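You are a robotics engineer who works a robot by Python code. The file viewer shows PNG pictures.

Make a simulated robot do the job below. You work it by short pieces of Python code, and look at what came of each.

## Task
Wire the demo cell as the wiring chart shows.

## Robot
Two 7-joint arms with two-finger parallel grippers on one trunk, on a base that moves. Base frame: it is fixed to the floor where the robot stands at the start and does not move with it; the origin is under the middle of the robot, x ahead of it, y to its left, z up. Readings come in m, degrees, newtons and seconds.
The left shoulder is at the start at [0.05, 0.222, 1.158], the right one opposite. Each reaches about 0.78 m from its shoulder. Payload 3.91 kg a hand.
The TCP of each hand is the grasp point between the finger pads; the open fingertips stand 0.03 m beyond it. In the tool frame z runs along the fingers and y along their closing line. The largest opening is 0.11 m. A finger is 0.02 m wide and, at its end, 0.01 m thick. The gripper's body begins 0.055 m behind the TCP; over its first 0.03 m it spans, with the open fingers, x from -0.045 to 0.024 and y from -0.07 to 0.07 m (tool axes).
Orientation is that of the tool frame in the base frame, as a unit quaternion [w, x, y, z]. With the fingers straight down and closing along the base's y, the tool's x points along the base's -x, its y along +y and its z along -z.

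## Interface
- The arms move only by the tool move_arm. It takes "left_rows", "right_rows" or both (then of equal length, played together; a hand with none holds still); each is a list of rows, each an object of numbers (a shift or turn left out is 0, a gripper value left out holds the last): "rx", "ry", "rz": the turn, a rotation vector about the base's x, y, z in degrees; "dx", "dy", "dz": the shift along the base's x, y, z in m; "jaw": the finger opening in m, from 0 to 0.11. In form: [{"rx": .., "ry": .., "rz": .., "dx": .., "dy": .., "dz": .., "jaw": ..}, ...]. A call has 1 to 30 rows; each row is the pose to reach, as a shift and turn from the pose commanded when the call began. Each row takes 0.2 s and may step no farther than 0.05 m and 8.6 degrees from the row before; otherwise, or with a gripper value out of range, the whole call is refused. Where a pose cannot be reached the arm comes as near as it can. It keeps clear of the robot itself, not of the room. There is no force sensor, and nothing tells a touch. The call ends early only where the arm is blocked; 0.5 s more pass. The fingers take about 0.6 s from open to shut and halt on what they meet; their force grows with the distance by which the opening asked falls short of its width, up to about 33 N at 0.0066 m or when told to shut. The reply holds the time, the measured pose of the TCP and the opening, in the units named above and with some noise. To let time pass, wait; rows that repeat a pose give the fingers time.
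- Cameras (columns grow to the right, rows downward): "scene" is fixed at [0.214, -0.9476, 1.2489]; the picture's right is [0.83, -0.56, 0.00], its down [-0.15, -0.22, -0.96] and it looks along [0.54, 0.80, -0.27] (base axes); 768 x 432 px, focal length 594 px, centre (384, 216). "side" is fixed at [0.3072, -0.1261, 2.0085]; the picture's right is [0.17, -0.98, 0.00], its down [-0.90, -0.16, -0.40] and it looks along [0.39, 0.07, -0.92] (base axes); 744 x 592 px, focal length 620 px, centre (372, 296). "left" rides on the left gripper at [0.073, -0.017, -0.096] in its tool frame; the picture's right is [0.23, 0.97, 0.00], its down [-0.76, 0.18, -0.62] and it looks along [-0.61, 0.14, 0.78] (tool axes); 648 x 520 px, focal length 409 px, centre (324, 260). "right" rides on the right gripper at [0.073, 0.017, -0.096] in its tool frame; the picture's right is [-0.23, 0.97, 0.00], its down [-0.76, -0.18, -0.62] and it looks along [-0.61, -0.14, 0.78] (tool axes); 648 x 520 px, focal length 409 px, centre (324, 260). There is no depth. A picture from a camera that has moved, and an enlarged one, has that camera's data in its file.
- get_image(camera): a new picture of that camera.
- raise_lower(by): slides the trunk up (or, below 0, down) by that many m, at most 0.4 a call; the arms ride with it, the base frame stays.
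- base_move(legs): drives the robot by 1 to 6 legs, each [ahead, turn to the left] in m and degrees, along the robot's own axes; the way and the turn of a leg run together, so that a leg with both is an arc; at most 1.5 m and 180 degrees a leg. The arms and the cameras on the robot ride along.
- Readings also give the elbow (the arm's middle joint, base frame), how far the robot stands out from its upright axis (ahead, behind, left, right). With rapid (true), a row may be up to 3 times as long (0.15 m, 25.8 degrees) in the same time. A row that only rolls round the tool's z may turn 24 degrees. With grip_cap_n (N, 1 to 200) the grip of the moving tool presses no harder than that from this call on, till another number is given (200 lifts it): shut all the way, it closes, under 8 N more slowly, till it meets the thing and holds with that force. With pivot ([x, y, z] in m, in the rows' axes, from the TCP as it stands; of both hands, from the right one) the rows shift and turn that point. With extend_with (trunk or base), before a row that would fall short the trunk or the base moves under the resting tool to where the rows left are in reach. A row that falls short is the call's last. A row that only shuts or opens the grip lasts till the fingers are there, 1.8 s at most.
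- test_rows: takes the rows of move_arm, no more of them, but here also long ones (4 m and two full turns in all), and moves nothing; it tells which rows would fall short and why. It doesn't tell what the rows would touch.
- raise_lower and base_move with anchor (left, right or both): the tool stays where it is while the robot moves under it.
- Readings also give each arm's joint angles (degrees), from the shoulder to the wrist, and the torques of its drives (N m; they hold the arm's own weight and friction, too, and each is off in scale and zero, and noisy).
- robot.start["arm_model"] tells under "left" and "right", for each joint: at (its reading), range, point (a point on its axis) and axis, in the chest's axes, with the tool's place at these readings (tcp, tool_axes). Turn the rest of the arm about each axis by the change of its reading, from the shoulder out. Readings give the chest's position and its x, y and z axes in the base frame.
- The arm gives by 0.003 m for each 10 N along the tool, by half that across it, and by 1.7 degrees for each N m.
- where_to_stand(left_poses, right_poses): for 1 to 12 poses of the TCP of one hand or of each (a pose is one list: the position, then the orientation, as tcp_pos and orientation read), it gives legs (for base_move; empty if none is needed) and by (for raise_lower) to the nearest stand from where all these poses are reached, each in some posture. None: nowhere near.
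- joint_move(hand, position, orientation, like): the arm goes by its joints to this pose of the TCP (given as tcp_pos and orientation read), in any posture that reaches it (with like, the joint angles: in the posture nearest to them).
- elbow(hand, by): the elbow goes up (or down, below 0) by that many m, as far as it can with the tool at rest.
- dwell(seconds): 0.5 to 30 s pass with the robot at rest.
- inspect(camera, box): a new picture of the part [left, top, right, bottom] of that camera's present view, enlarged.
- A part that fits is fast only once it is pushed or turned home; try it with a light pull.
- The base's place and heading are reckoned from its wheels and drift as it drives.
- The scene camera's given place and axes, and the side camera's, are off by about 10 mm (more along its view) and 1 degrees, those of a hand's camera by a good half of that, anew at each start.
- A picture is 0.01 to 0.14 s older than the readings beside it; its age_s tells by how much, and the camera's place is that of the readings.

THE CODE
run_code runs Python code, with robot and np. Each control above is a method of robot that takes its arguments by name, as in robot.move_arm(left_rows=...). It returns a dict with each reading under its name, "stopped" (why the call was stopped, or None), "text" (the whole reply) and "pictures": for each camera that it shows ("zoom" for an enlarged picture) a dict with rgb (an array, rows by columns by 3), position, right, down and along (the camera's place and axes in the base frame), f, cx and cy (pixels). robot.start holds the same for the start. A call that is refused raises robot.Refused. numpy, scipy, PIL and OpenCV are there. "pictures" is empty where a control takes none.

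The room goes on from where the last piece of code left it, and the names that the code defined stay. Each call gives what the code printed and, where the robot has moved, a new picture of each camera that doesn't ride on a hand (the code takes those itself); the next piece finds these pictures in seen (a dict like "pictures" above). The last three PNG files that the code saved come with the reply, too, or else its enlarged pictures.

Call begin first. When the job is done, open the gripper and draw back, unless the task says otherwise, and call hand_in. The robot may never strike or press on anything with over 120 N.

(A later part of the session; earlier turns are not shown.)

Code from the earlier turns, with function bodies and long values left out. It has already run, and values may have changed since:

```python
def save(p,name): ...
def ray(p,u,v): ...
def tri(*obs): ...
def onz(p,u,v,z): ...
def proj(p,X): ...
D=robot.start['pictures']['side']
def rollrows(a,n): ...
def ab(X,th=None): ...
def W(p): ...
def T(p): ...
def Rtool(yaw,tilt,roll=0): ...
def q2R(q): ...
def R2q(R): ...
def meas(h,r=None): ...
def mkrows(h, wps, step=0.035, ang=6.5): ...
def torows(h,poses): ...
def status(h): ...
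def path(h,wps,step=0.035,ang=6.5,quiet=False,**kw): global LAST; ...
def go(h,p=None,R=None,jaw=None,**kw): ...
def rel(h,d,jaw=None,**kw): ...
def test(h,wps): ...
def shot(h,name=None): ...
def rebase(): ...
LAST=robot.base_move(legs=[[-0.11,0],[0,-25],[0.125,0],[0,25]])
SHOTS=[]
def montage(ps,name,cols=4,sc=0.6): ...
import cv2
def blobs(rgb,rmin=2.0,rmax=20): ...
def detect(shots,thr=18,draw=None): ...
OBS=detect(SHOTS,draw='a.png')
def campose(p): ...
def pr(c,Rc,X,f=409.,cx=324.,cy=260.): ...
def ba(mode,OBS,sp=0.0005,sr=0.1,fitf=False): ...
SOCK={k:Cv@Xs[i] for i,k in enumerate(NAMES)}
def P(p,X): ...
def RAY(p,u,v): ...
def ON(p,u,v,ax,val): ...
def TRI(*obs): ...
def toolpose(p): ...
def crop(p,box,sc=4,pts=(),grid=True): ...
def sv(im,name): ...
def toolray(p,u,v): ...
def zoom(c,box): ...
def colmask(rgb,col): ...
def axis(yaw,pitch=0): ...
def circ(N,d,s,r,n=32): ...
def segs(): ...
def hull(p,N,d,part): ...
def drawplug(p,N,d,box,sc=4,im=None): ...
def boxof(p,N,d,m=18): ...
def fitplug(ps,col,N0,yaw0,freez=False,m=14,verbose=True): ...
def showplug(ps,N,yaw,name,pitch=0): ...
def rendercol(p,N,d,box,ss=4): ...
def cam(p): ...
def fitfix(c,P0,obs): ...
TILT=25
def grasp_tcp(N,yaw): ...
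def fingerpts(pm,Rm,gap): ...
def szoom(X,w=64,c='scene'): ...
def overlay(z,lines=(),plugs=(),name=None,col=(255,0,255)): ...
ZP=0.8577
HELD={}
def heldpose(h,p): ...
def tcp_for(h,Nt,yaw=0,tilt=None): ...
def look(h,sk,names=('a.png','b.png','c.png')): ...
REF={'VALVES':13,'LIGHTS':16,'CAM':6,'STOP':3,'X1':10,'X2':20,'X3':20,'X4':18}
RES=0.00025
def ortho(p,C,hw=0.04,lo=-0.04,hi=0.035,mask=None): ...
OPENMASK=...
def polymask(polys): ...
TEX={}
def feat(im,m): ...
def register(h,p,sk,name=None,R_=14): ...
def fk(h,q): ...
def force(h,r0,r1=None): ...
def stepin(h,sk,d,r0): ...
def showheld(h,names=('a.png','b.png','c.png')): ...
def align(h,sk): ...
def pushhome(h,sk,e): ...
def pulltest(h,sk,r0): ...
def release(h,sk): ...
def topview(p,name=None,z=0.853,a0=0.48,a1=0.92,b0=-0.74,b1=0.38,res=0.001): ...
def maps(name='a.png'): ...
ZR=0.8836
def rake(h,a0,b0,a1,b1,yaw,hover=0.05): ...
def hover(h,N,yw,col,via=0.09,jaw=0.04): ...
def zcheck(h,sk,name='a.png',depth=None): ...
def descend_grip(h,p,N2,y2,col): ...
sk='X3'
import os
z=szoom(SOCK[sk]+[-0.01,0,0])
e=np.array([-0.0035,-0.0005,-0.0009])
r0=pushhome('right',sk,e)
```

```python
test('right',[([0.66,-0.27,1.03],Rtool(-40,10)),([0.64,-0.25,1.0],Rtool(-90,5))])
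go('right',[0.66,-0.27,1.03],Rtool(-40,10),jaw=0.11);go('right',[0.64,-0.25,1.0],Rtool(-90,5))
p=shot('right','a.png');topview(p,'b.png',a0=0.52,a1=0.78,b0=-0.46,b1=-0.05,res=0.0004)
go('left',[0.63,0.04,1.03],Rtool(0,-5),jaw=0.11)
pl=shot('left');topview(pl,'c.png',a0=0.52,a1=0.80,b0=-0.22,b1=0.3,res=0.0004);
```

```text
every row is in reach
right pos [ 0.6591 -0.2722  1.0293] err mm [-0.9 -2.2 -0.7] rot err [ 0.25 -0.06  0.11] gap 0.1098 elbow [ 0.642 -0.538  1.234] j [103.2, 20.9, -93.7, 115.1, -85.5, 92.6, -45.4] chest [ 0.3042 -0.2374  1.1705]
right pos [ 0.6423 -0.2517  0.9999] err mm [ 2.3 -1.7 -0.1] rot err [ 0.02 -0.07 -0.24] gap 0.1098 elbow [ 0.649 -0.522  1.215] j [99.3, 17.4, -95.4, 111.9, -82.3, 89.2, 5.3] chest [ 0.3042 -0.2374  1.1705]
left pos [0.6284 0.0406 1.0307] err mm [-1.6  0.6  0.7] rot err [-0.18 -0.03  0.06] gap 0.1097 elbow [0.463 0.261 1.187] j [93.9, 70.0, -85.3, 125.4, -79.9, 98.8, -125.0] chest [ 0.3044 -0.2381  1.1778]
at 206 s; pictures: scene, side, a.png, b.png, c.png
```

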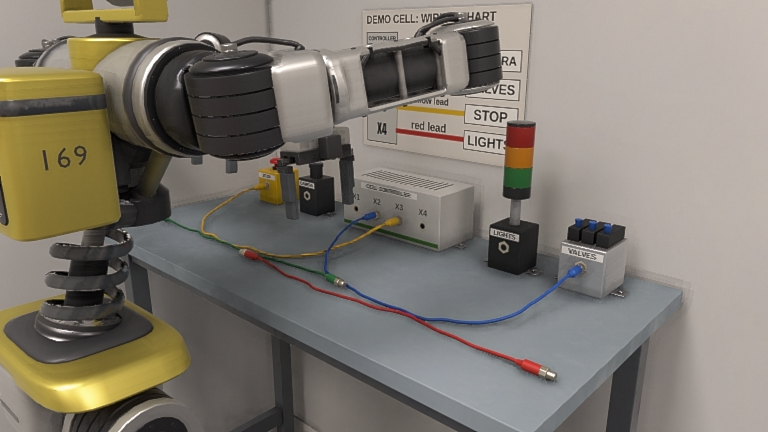

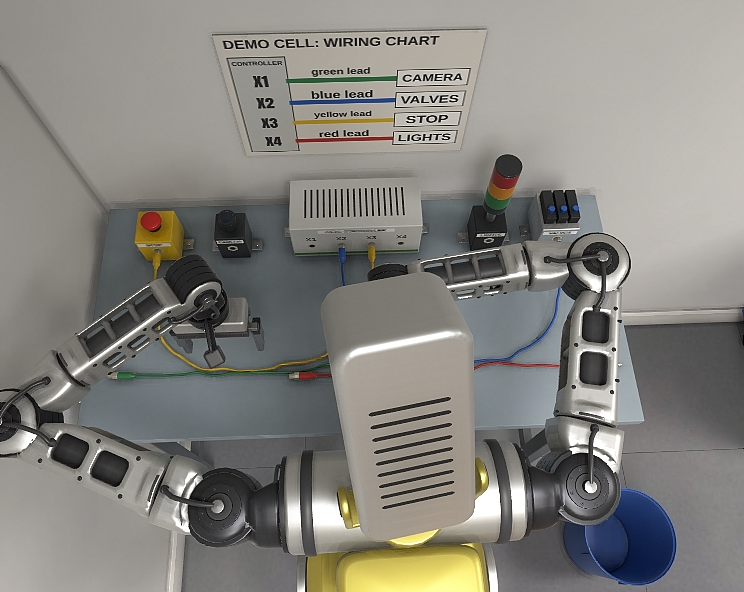

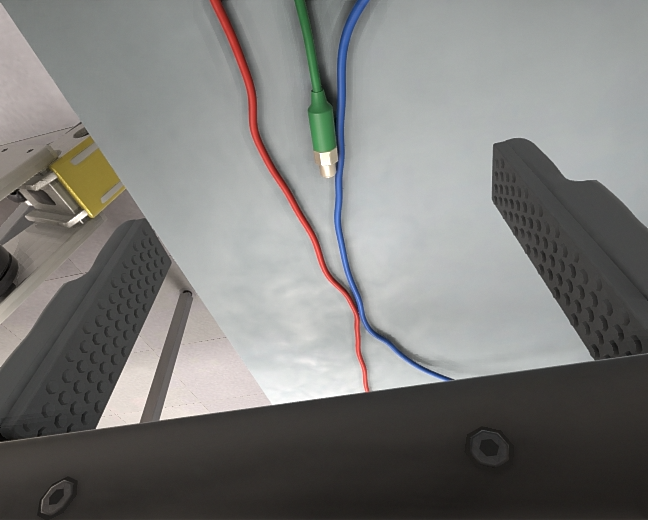

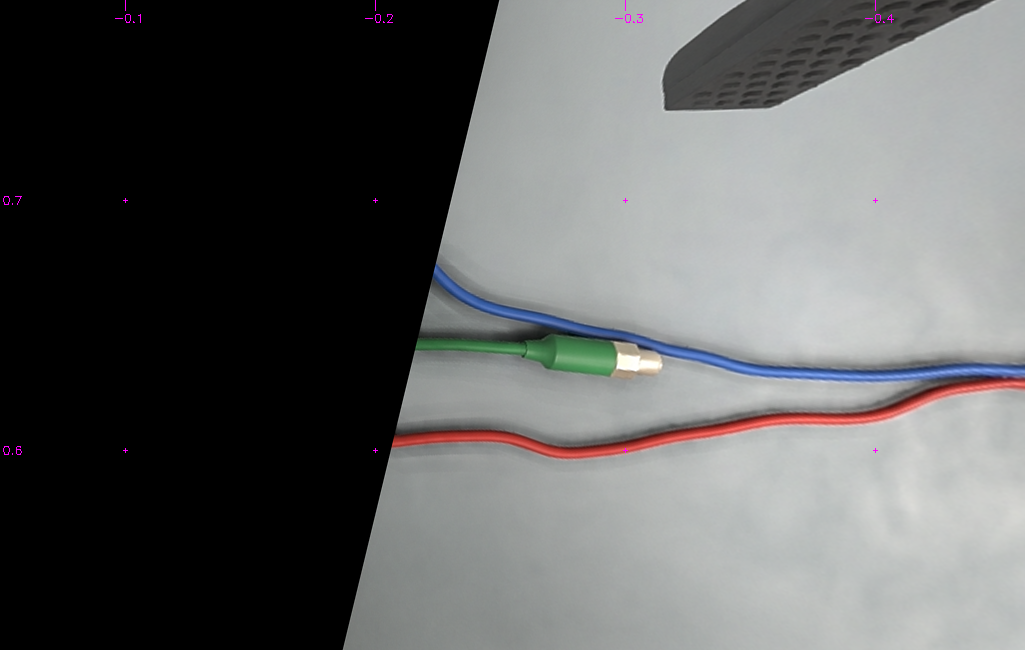

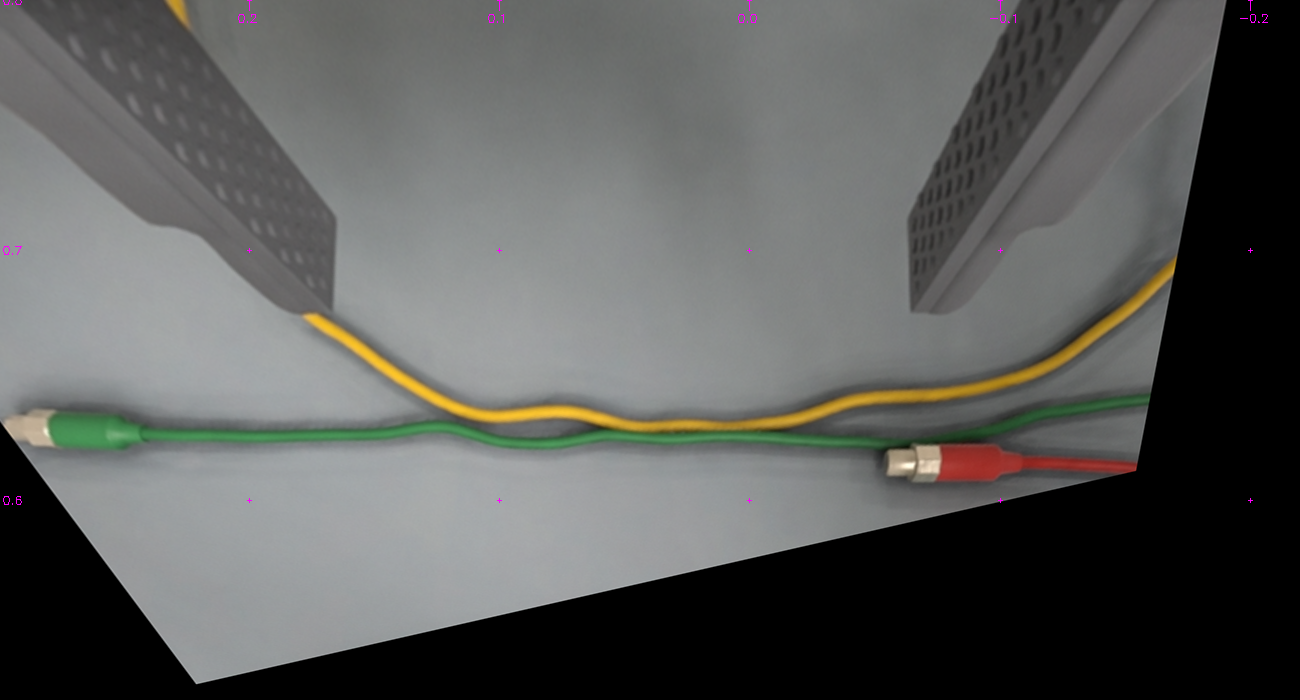

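```python
go('left',[0.66,0.13,1.06],Rtool(20,22),jaw=0.04)
test('left',[(grasp_tcp([0.575,-0.064],90)+[0,0,0.06],Rtool(90,25)),(grasp_tcp([0.575,-0.064],90),Rtool(90,25))])
test('right',[(grasp_tcp([0.61,-0.30],-90)+[0,0,0.06],Rtool(-90,25)),(grasp_tcp([0.61,-0.30],-90),Rtool(-90,25))])
test('right',[([0.624,-0.2,0.92],Rtool(-90,25)),([0.624,-0.2,ZR],Rtool(-90,25)),([0.58,-0.2,ZR],Rtool(-90,25))])
test('right',[([0.624,-0.2,0.92],Rtool(-90,10)),([0.624,-0.2,ZR],Rtool(-90,10)),([0.58,-0.2,ZR],Rtool(-90,10))])
```

```text
left pos [0.6587 0.1303 1.0588] err mm [-1.3  0.3 -1.2] rot err [ 0.23  0.09 -0.18] gap 0.0398 elbow [0.373 0.283 1.184] j [94.6, 88.3, -81.2, 131.6, -100.5, 89.6, -119.0] chest [ 0.3045 -0.2382  1.1778]
every row is in reach
every row is in reach
every row is in reach
every row is in reach
at 208 s; pictures: scene, side
```

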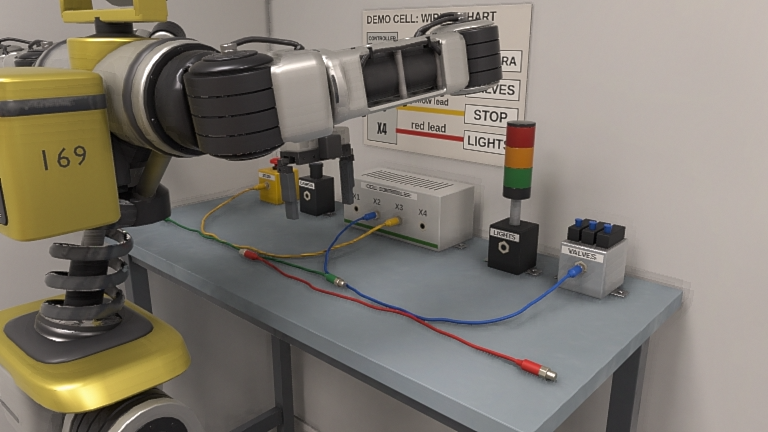

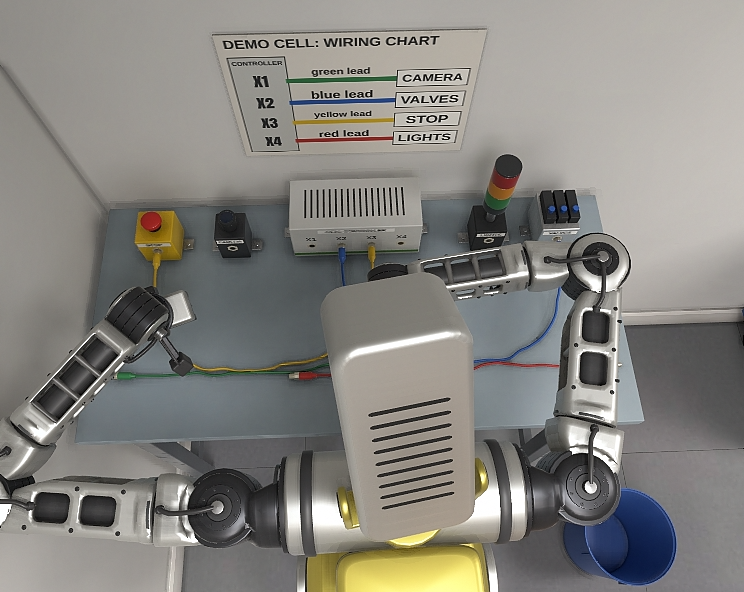

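```python
go('right',jaw=0.0,quiet=True)
P0,P1,p=rake('right',0.6235,-0.21,0.578,-0.21,-90,hover=0.04)
topview(p,'a.png',a0=0.52,a1=0.78,b0=-0.40,b1=-0.1,res=0.0004)
r0=LAST;go('right',P0,step=0.01);print(force('right',r0));shot('right','b.png')
go('right',P1,step=0.01);rel('right',[0.003,0,0.05],step=0.02)
go('right',[0.662,-0.1864,0.935])
p=shot('right');topview(p,'c.png',a0=0.52,a1=0.78,b0=-0.40,b1=-0.1,res=0.0004);
```

```text
every row is in reach
right pos [ 0.6232 -0.2076  0.9241] err mm [-0.3 -1.2  0.5] rot err [ 0.03 -0.17  0.22] gap 0.0001 elbow [ 0.653 -0.399  1.182] j [92.4, -6.4, -107.6, 92.8, -84.4, 96.9, 9.4] chest [ 0.3044 -0.2385  1.1778]
right pos [ 0.6247 -0.2046  0.882 ] err mm [ 1.1  0.4 -1.1] rot err [-0.   -0.34  0.19] gap 0.0001 elbow [ 0.648 -0.393  1.159] j [88.0, -8.0, -111.6, 89.8, -88.2, 93.4, 9.1] chest [ 0.3044 -0.2382  1.1778]
[ 0.4  0.7 -0.4]
right pos [ 0.5783 -0.2059  0.8825] err mm [ 0.3 -0.9 -0.6] rot err [-0.   -0.34  0.19] gap 0.0001 elbow [ 0.649 -0.385  1.157] j [87.4, -9.1, -111.5, 97.3, -87.8, 93.3, 17.9] chest [ 0.3044 -0.2382  1.1778]
right pos [ 0.5816 -0.2063  0.9327] err mm [ 0.6 -1.3 -0.4] rot err [-0.   -0.34  0.19] gap 0.0001 elbow [ 0.65  -0.391  1.187] j [92.5, -7.6, -105.7, 100.1, -82.7, 97.7, 17.9] chest [ 0.3044 -0.2382  1.1778]
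right pos [ 0.6629 -0.1878  0.9363] err mm [ 0.9 -1.4  1.3] rot err [-0.06 -0.06  0.29] gap 0.0001 elbow [ 0.645 -0.386  1.183] j [92.6, -9.4, -106.2, 81.5, -84.4, 99.1, 0.9] chest [ 0.3044 -0.2382  1.1778]
at 215 s; pictures: scene, side, a.png, b.png, c.png
```

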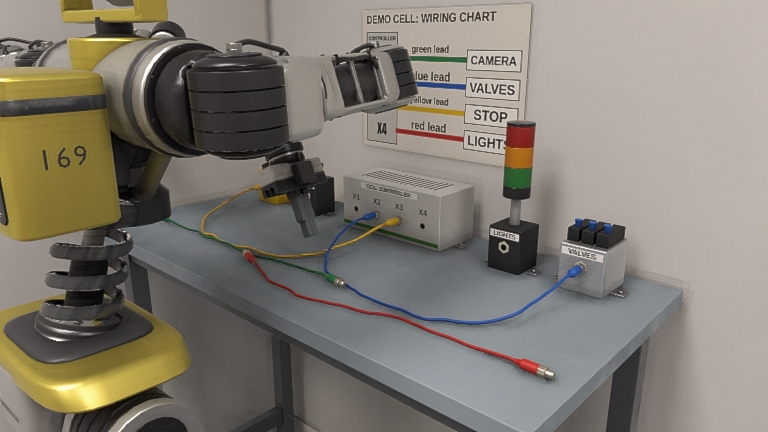

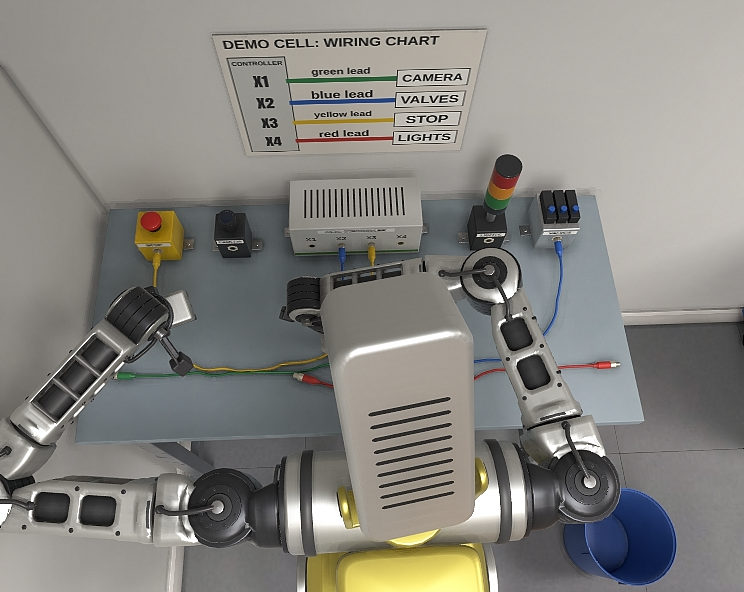

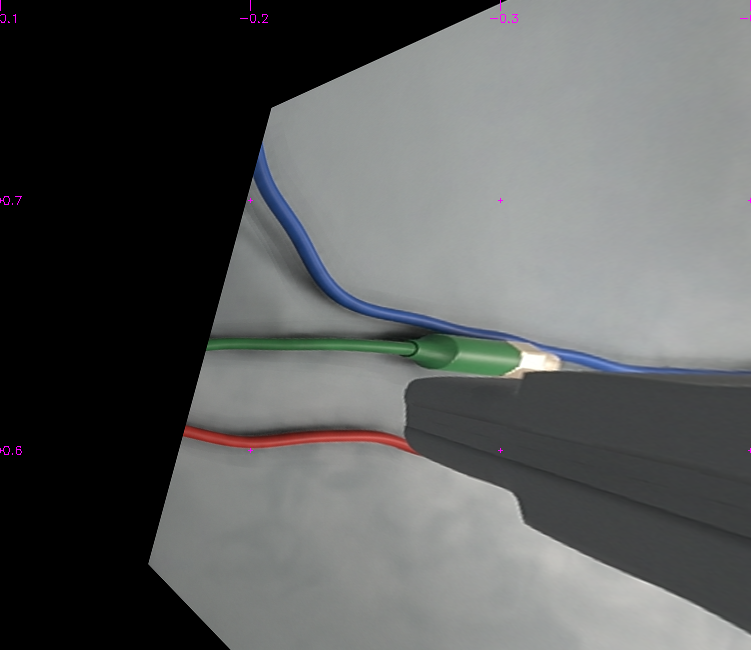

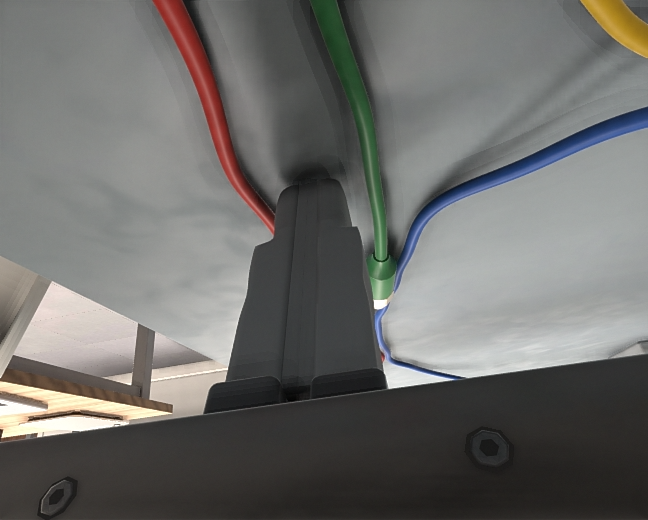

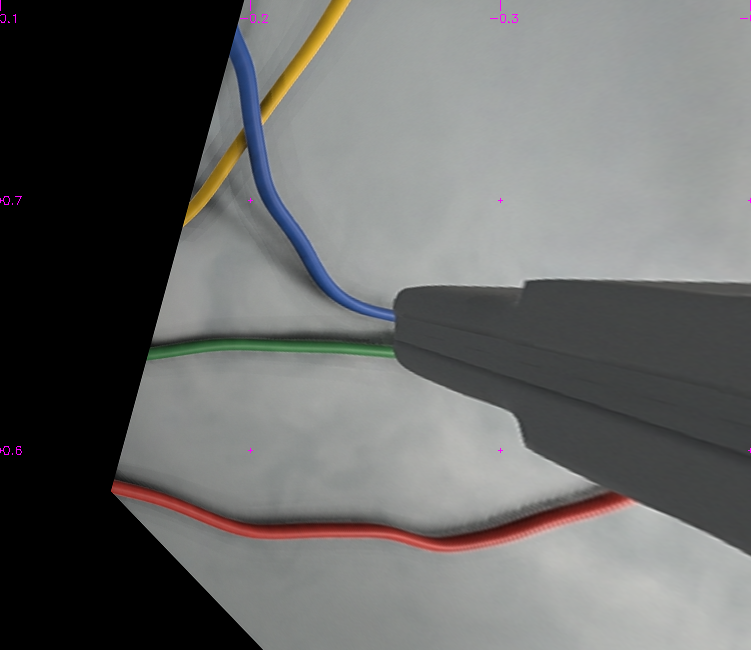

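```python
R=Rtool(-90,TILT);dz=-0.0005
r0=LAST;go('right',[0.658,-0.19,0.90],R);go('right',[0.658,-0.19,ZR+dz],step=0.01);print(force('right',r0))
path('right',[([0.636,-0.195,ZR+dz],None,None),([0.630,-0.23,ZR+dz],None,None),([0.617,-0.232,ZR+dz],None,None)],step=0.008)
rel('right',[0.004,0,0.05],step=0.02)
go('right',[0.62,-0.25,0.97],jaw=0.036)
p=shot('right','a.png');topview(p,'c.png',a0=0.52,a1=0.78,b0=-0.40,b1=-0.1,res=0.0004);
```

```text
right pos [ 0.6588 -0.1915  0.9005] err mm [ 0.8 -1.5  0.5] rot err [-0.06 -0.1   0.13] gap 0.0001 elbow [ 0.65  -0.384  1.166] j [89.0, -9.6, -109.5, 81.2, -87.3, 95.8, 1.8] chest [ 0.3045 -0.2382  1.1778]
right pos [ 0.6599 -0.192   0.8834] err mm [ 1.9 -2.   0.3] rot err [-0.06 -0.1   0.13] gap 0.0001 elbow [ 0.645 -0.38   1.156] j [87.2, -10.2, -111.0, 79.9, -88.6, 94.4, 1.5] chest [ 0.3045 -0.2382  1.1778]
[-0.6  0.5 -0.2]
right pos [ 0.6175 -0.2323  0.8834] err mm [ 0.5 -0.3  0.3] rot err [ 0.02 -0.15  0.31] gap 0.0001 elbow [ 0.653 -0.419  1.162] j [88.5, -3.0, -112.0, 96.8, -89.5, 93.0, 11.3] chest [ 0.3044 -0.2383  1.1778]
right pos [ 0.6209 -0.2334  0.9336] err mm [-0.1 -1.4  0.5] rot err [ 0.1  -0.08  0.29] gap 0.0001 elbow [ 0.656 -0.427  1.194] j [93.7, -1.2, -106.9, 99.6, -84.5, 97.3, 10.8] chest [ 0.3045 -0.2382  1.1778]
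right pos [ 0.6207 -0.2517  0.9702] err mm [ 0.7 -1.7  0.2] rot err [ 0.15 -0.36  0.19] gap 0.0361 elbow [ 0.653 -0.449  1.213] j [97.8, 3.2, -103.5, 104.8, -81.1, 99.9, 11.1] chest [ 0.3045 -0.2383  1.1778]
at 220 s; pictures: scene, side, a.png, c.png
```

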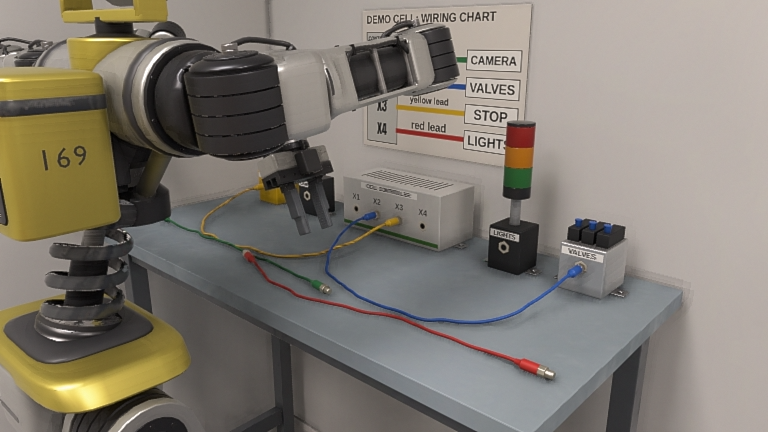

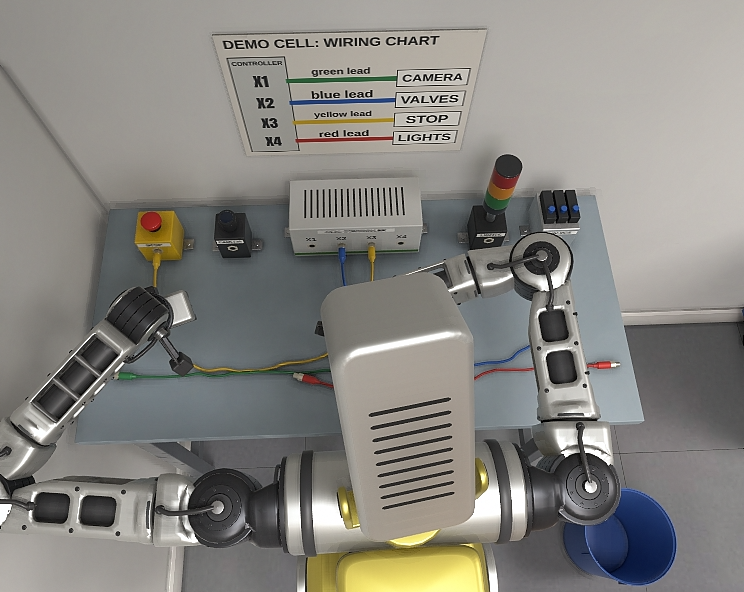

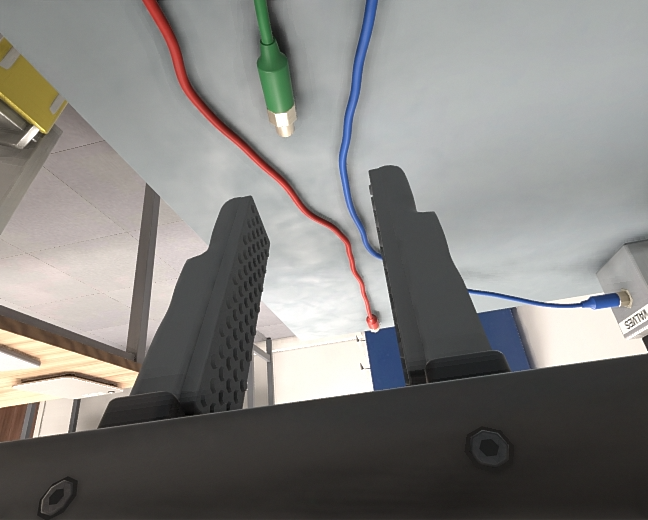

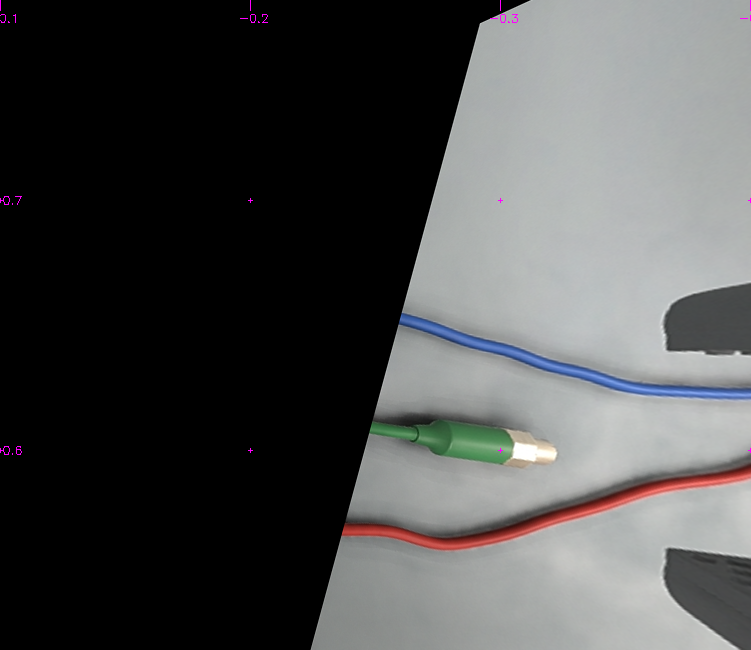

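```python
N,yw=fitplug([p],'green',ON(p,283,122,2,ZP),-98)
p,N2,y2=hover('right',N,yw,'green',via=0.06,jaw=0.032)
assert np.linalg.norm(N2-N)<0.005
descend_grip('right',p,N2,y2,'green')
rel('right',[0,0.005,0.05],step=0.012)
p=showheld('right')
sk='X1'
test('right',[tcp_for('right',[0.66,-0.26,0.93],-65),tcp_for('right',[0.75,-0.16,0.94],-30),tcp_for('right',[0.81,-0.10,0.91],0),tcp_for('right',SOCK[sk]+[-0.04,0,0]),tcp_for('right',SOCK[sk]+[0.01,0,0])])
```

```text
green N [ 0.6012 -0.3039  0.8577] yaw -98.5 cost 398.7
every row is in reach
right pos [ 0.6069 -0.2702  0.9161] err mm [ 1.   2.4 -2.2] rot err [ 0.04 -0.18  0.04] gap 0.0322 elbow [ 0.658 -0.464  1.184] j [92.0, 5.6, -109.1, 106.7, -85.0, 94.9, 20.0] chest [ 0.3045 -0.2381  1.1779]
green N [ 0.6005 -0.3021  0.8577] yaw -98.7 cost 370.0
right pos [ 0.6074 -0.2713  0.8839] err mm [ 1.2 -0.4 -0.4] rot err [-0.04 -0.21  0.43] gap 0.0322 elbow [ 0.658 -0.454  1.165] j [88.6, 4.6, -112.2, 104.3, -88.7, 92.3, 19.6] chest [ 0.3045 -0.2382  1.1778]
F [-0.1 -0.3  0.1] tcp-G [-0.6785 -1.2489  0.376 ]
right pos [ 0.6074 -0.2714  0.8839] err mm [ 1.1 -0.5 -0.4] rot err [-0.04 -0.21  0.43] gap 0.0123 elbow [ 0.658 -0.46   1.163] j [88.6, 4.6, -112.2, 104.3, -88.8, 92.3, 19.6] chest [ 0.3045 -0.2382  1.1778]
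z reads [0.8837 0.8839 0.8836 0.8839 0.8837 0.8839]
green N [ 0.5994 -0.3016  0.8576] yaw -100.3 cost 372.3
held (array([-0.0161,  0.    ,  0.0362]), array([-0.907 ,  0.    ,  0.4212]))
right pos [ 0.6069 -0.2672  0.9337] err mm [ 0.7 -1.3 -0.6] rot err [ 0.04 -0.18  0.26] gap 0.0123 elbow [ 0.656 -0.461  1.19 ] j [93.5, 5.4, -107.0, 106.8, -83.0, 96.6, 20.0] chest [ 0.3045 -0.2382  1.1778]
every row is in reach
at 225 s; pictures: scene, side, a.png, b.png, c.png
```

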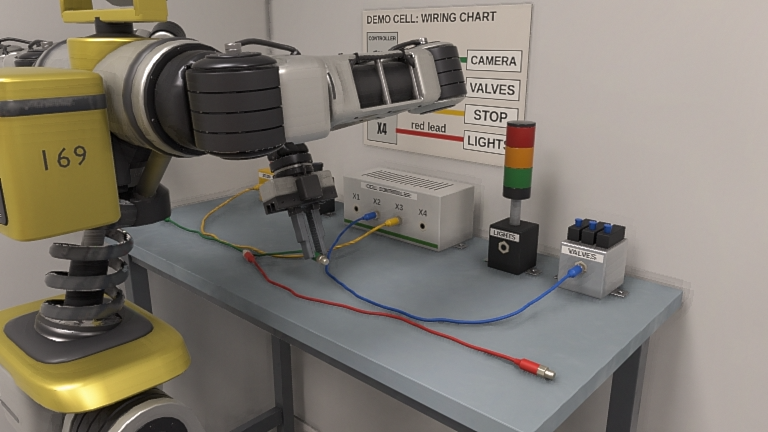

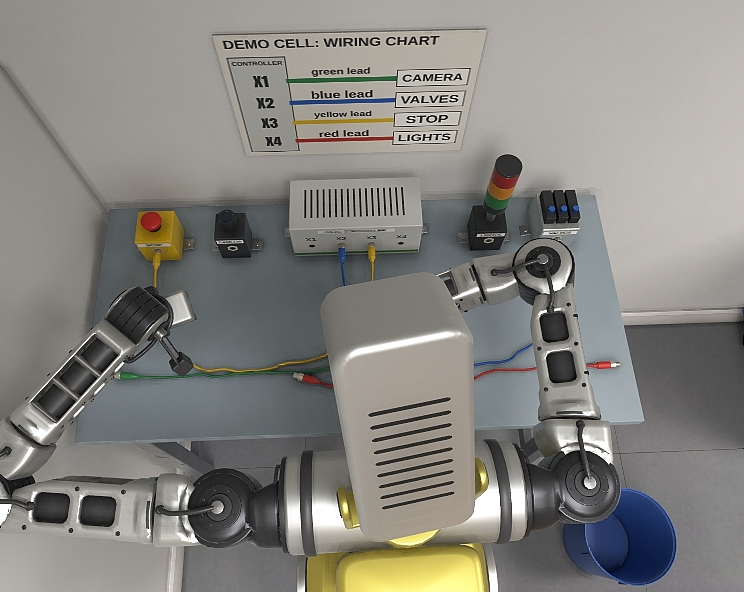

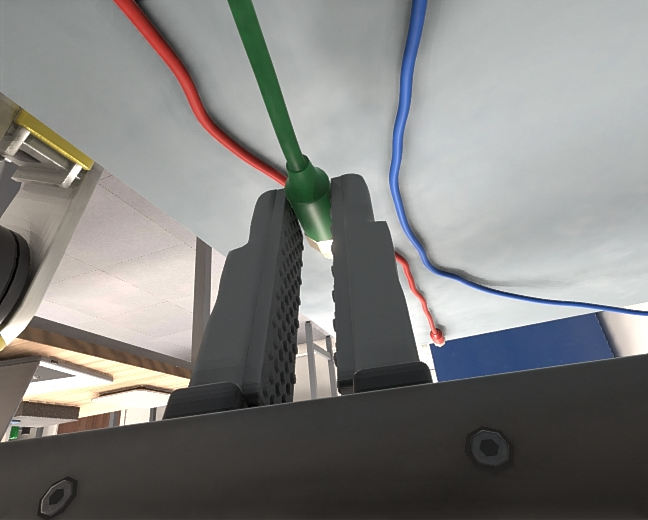

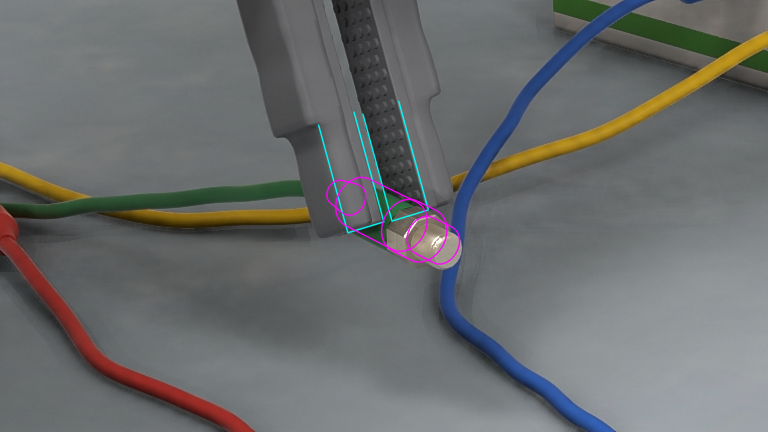

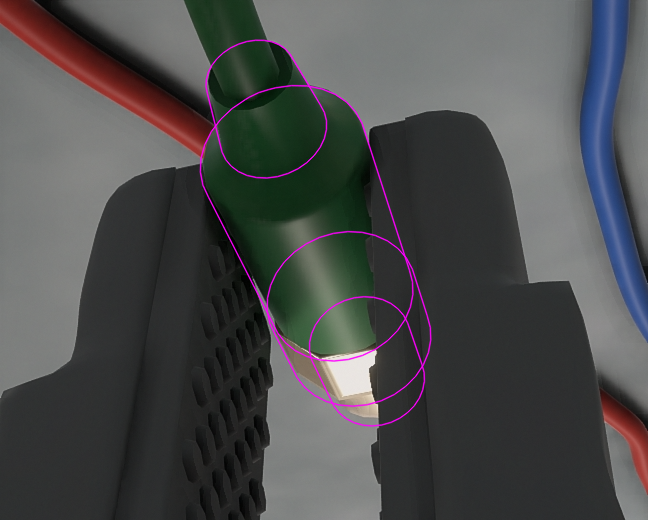

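```python
HELD['right']=(HELD['right'][0]+[0.0003,0,0.0009],HELD['right'][1])
path('right',[tcp_for('right',[0.66,-0.26,0.935],-65)+(None,),tcp_for('right',[0.74,-0.17,0.94],-30)+(None,),tcp_for('right',[0.80,-0.105,0.92],0)+(None,),tcp_for('right',SOCK[sk]+[-0.04,0,0])+(None,),tcp_for('right',SOCK[sk]+[-0.026,0,0])+(None,)],step=0.018,ang=4.5)
REF['X1']=21
k='X1';i=21;ob=[o for o in OBS if o[0]==i and o[1]==k][0];C=ON(SHOTS[i],ob[2],ob[3],0,SOCK[k][0])
ri,rm=ortho(SHOTS[i],C,0.075,-0.04,0.05,mask=polymask(OPENMASK['right']));rm[:,:int((0.075-0.036)/RES)]=0
rm[int((0.05-0.012)/RES):,int((0.075+0.03)/RES):]=0
TEX[k]=(0.075,0.05,ri,rm)
e=register('right',shot('right'),sk)
rel('right',[-0.006-e[0],-e[1]+0.0003,-e[2]*0.8],step=0.004,quiet=True)
e=zcheck('right',sk,'a.png')
register('right',shot('right'),sk,'b.png')
save(zoom('scene',[170,170,620,423]),'c.png')
```

```text
right pos [ 0.8166 -0.1004  0.9225] err mm [-0.8 -0.7  0.7] rot err [ 0.28  0.25 -0.2 ] gap 0.0123 elbow [ 0.64  -0.362  1.174] j [90.4, -14.0, -109.1, 60.1, -105.5, 68.3, -97.3] chest [ 0.3046 -0.2383  1.1778]
ncc 0.94 off [ 0.   -0.32  1.03] nut-socket [-26.48  -0.96   1.16] tip [-16.48  -1.01   1.14]
ncc 0.95 off [ 0.   -0.29  1.  ] nut-socket [-16.17   0.6   -0.57] tip [-6.17  0.62 -0.58]
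px per mm 16.30982814935612
ncc 0.95 off [ 0.   -0.29  1.  ] nut-socket [-16.17   0.6   -0.57] tip [-6.17  0.62 -0.58]
at 232 s; pictures: scene, side, a.png, b.png, c.png
```

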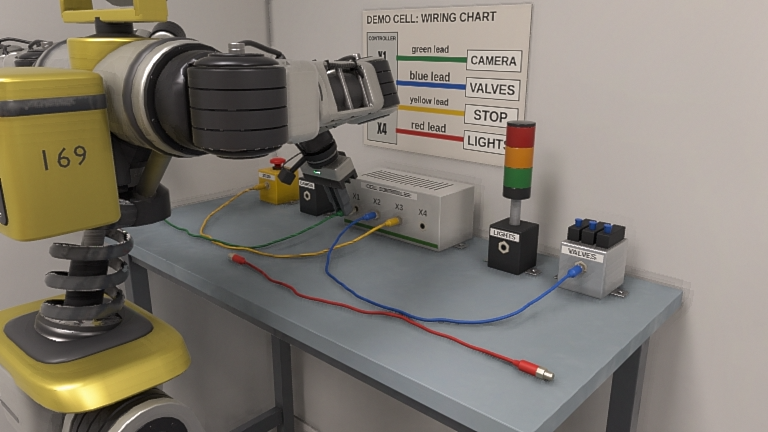

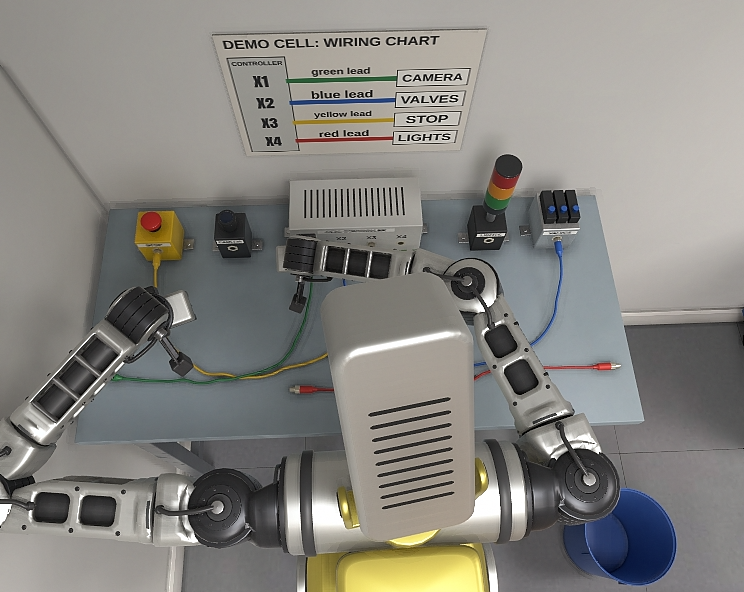

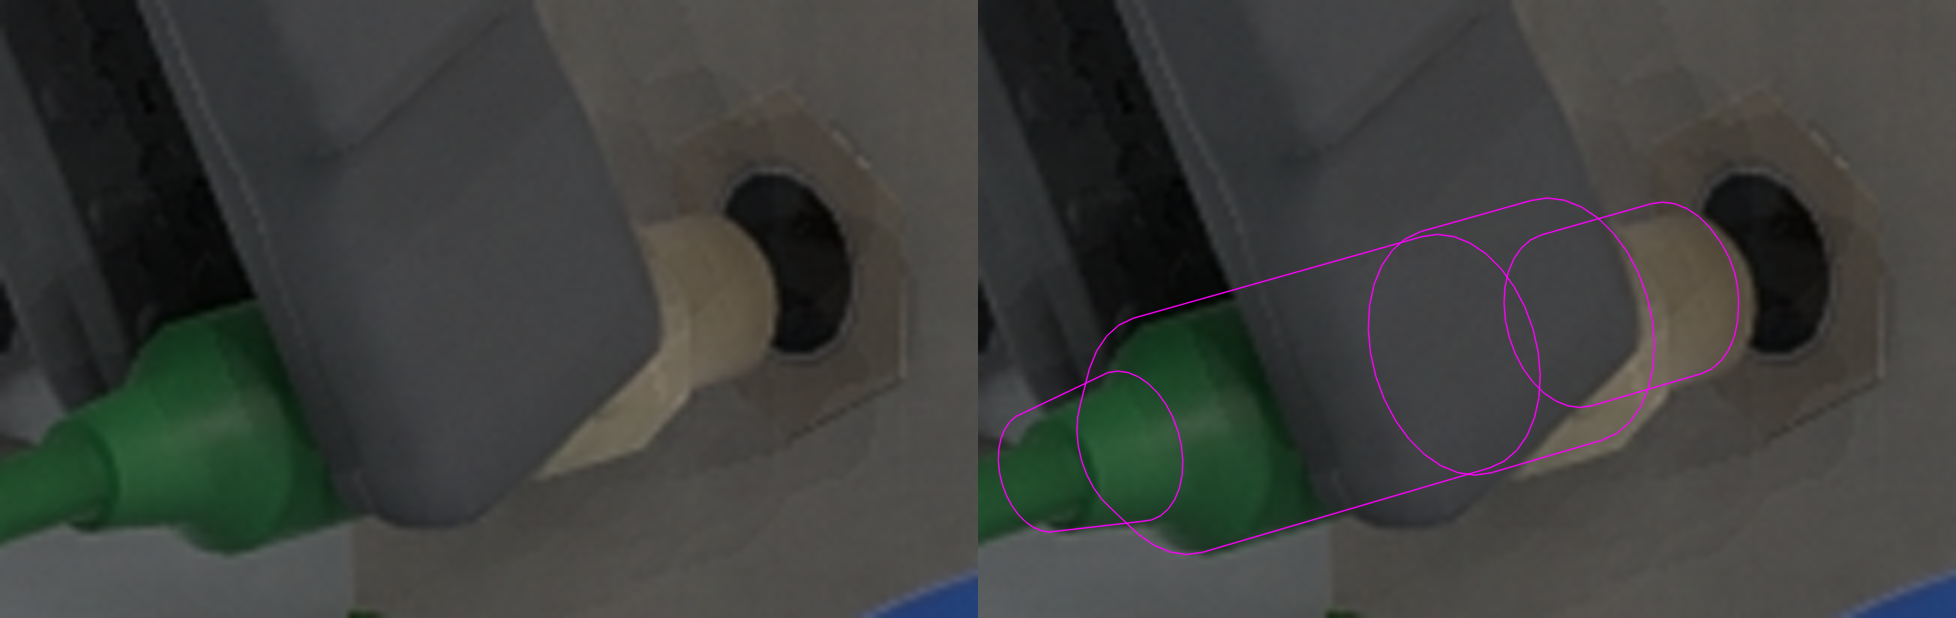

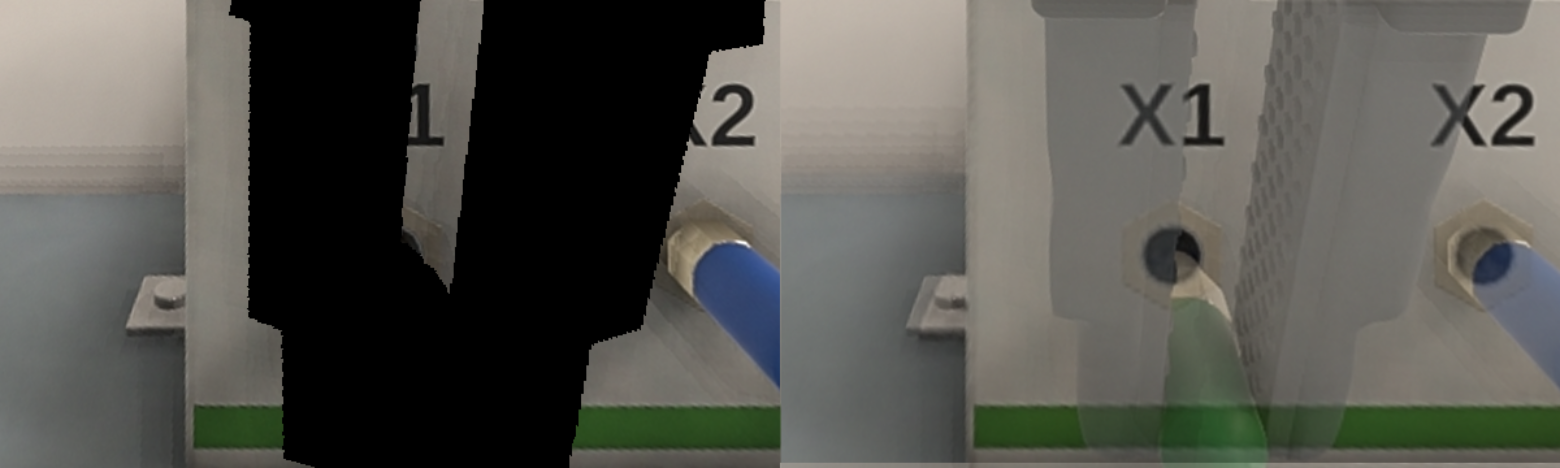

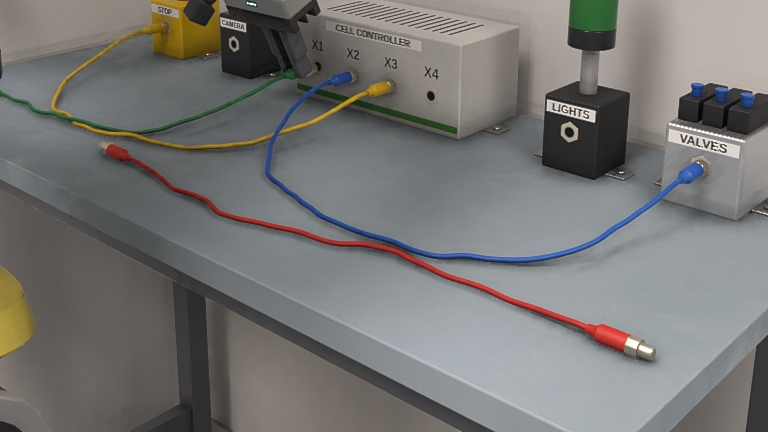

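```python
HELD['right']=(HELD['right'][0]+[-0.0012,0,0.0008],HELD['right'][1])
e=np.array([-0.0045,0.0005,-0.0016])
r0=pushhome('right',sk,e)
if r0 is not None and pulltest('right',sk,r0): release('right',sk)
else: zcheck('right',sk)
```

```text
cmd nut -11.1 give [ 0.4 -0.2 -0.1] rot [0.19 0.08 0.31] F [ 0.   0.4 -0.4] gap 0.0123 ncc 0.94 off [ 0.    0.71 -0.14] nut-socket [-11.19   0.45  -0.39] tip [-1.19  0.51 -0.39]
cmd nut -8.1 give [-0.8 -1.2  1. ] rot [0.2  0.   0.25] F [ 0.5 -0.8 -0.6] gap 0.0123 ncc 0.95 off [ 0.   -0.51  1.53] nut-socket [-8.13  0.11 -0.28] tip [ 1.87  0.15 -0.26]
cmd nut -5.1 give [-1.4 -1.2  1.5] rot [0.1  0.18 0.25] F [ 3.4  0.1 -1.8] gap 0.0123 ncc 0.94 off [ 0.   -0.27  1.54] nut-socket [-6.47  0.11 -0.29] tip [ 3.53  0.16 -0.31]
cmd nut -2.1 give [-2.4 -0.8  1. ] rot [0.13 0.36 0.17] F [ 5.9  0.9 -1.3] gap 0.0123 ncc 0.94 off [ 0.   -0.15  0.32] nut-socket [-5.12  0.32 -0.01] tip [ 4.88  0.35 -0.06]
cmd nut -0.1 give [-3.4 -1.   0.8] rot [0.03 0.55 0.26] F [ 9.4  1.9 -2.2] gap 0.0123 ncc 0.94 off [ 0.   -0.25  0.18] nut-socket [-4.18  0.26 -0.08] tip [ 5.82  0.3  -0.16]
cmd nut 1.9 give [-4.9 -1.3  0.9] rot [-0.05  0.76  0.14] F [11.8  4.  -2.6] gap 0.0123 ncc 0.93 off [0.   0.71 0.83] nut-socket [-2.61 -0.19 -0.43] tip [ 7.39 -0.16 -0.55]
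cmd nut 3.9 give [-4.5 -0.7  1.7] rot [0.09 0.79 0.24] F [10.5  2.8 -1.3] gap 0.0123 ncc 0.92 off [ 0.   -0.19  0.93] nut-socket [-1.92  0.6   0.26] tip [8.08 0.64 0.13]
cmd nut 5.9 give [-5.4 -0.8  1.1] rot [0.07 0.8  0.11] F [11.3  3.1 -2.7] gap 0.0123 ncc 0.92 off [0.   0.11 0.17] nut-socket [0.38 0.51 0.1 ] tip [10.38  0.53 -0.02]
cmd nut 7.9 give [-7.3 -0.8  1.2] rot [0.   0.91 0.14] F [14.8  3.6 -2.7] gap 0.0123 ncc 0.92 off [0.   0.13 0.14] nut-socket [0.46 0.48 0.09] tip [10.46  0.51 -0.05]
cmd nut 9.9 give [-8.9 -0.2  1.8] rot [-0.12  1.15  0.13] F [19.4  5.8 -3.7] gap 0.0123 ncc 0.93 off [0.   1.54 1.36] nut-socket [ 1.16  0.09 -0.26] tip [11.16  0.11 -0.44]
cmd nut 1.0 give [-0.6 -1.   0.4] rot [0.24 0.08 0.37] F [ 1.2 -1.  -1. ] gap 0.0123 ncc 0.94 off [ 0.    0.55 -0.08] nut-socket [ 0.92  0.12 -0.27] tip [10.92  0.19 -0.27]
cmd nut -0.5 give [ 0.9 -0.4 -0.2] rot [ 0.22 -0.2   0.18] F [-2.  -1.1 -1.7] gap 0.0123 ncc 0.85 off [ 0.   -0.48 -0.33] nut-socket [-0.77  1.1   0.45] tip [9.23 1.14 0.5 ]
cmd nut -2.0 give [ 3.2 -0.6 -0.1] rot [ 0.32 -0.41  0.23] F [-4.1 -2.4 -1.8] gap 0.0123 ncc 0.94 off [0.   0.2  0.68] nut-socket [ 0.99  0.17 -0.26] tip [10.99  0.21 -0.17]
cmd nut 2.0 give [-1.2 -0.5  0.3] rot [ 0.31 -0.1   0.44] F [ 0.1 -1.7 -0.3] gap 0.0123 ncc 0.90 off [0.   0.14 0.58] nut-socket [-0.06  0.57  0.19] tip [9.94 0.64 0.23]
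holds True
right pos [ 0.7534 -0.1008  1.0065] err mm [-0.6 -2.1 -0.1] rot err [ 0.43 -0.24 -0.04] gap 0.0403 elbow [ 0.643 -0.384  1.231] j [101.7, -9.7, -102.7, 79.5, -101.3, 77.8, -86.7] chest [ 0.3047 -0.2375  1.1787]
at 243 s; pictures: scene, side, a.png, b.png
```

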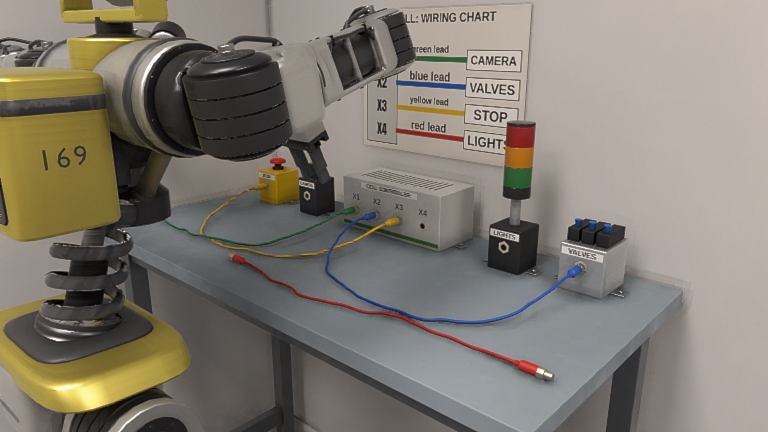

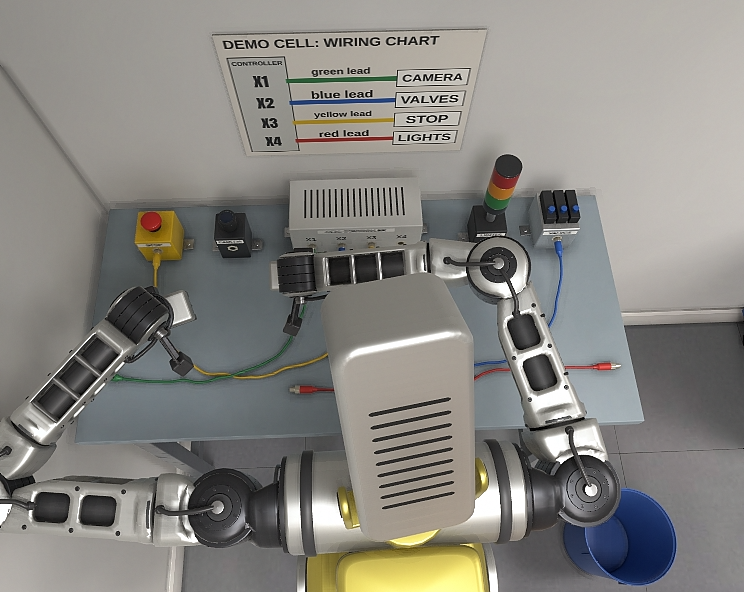

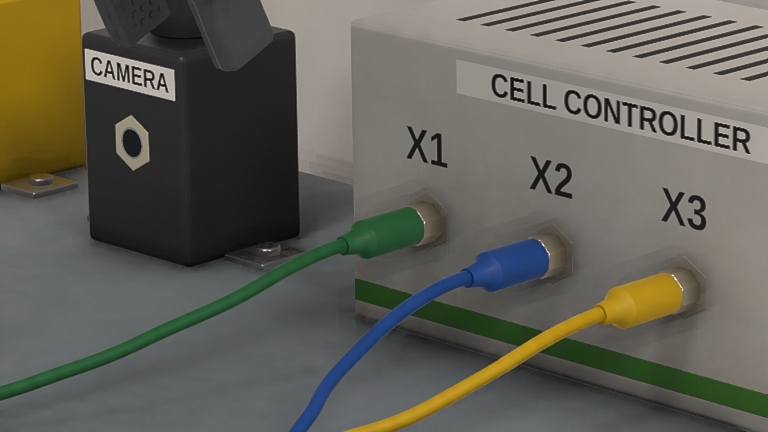

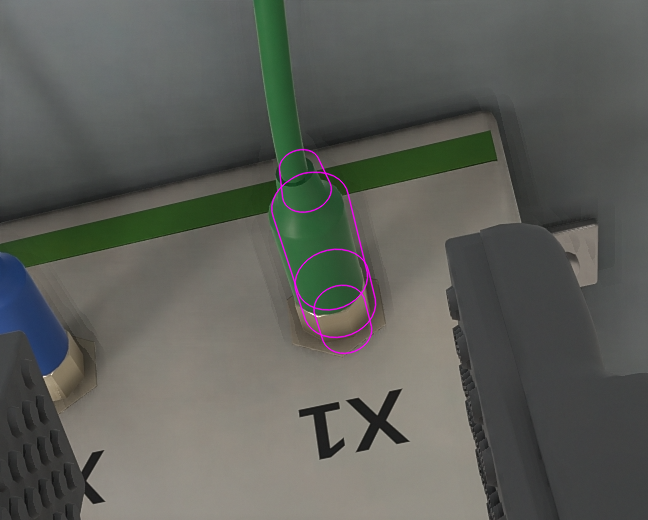

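```python
path('right',[([0.70,-0.25,1.06],Rtool(-10,22),None),([0.66,-0.58,1.10],Rtool(-15,20),None)])
def colmask(rgb,col):
    hsv=cv2.cvtColor(rgb,cv2.COLOR_RGB2HSV).astype(float);H=hsv[...,0]*2;Sa=hsv[...,1]/255;V=hsv[...,2]
    h0={'red':0,'yellow':47,'green':135,'blue':220}[col];dh=np.abs((H-h0+180)%360-180)
    s0,sw=(0.17,0.2) if col=='green' else (0.30,0.25)
    return np.clip((Sa-s0)/sw,0,1)*(dh<(32 if col in('green','blue') else 16))*(V>20)
s=zoom('side',[260,350,360,430]);N0=ON(D,295,389,2,ZP)
N,yw=fitplug([s],'red',N0,88);showplug([s],N,yw,'c.png')
go('left',[0.62,0.0,1.03],Rtool(60,22))
p,N2,y2=hover('left',N,yw,'red',via=0.09,jaw=0.036)
```

```text
right pos [ 0.6611 -0.5811  1.1015] err mm [ 1.1 -1.1  1.5] rot err [0.26 0.02 0.47] gap 0.0403 elbow [ 0.398 -0.755  1.194] j [119.0, 87.0, -96.0, 130.7, -91.0, 96.1, -121.5] chest [ 0.3042 -0.2375  1.1781]
red N [ 0.587  -0.0643  0.8577] yaw 87.5 cost 2.0
left pos [0.6206 0.0002 1.03  ] err mm [0.6 0.2 0. ] rot err [0.35 0.1  0.03] gap 0.0398 elbow [0.528 0.22  1.205] j [98.2, 54.6, -91.8, 138.9, -96.7, 107.4, -39.1] chest [ 0.3041 -0.2374  1.1783]
every row is in reach
left pos [ 0.5869 -0.0938  0.9175] err mm [ 1.2  2.1 -0.8] rot err [0.08 0.01 0.32] gap 0.0358 elbow [0.628 0.09  1.193] j [94.6, 22.6, -114.5, 126.8, -95.6, 94.0, 11.0] chest [ 0.3035 -0.2367  1.1788]
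red N [ 0.5872 -0.0644  0.8577] yaw 87.0 cost 7.8
at 250 s; pictures: scene, side, c.png, a.png, b.png
```

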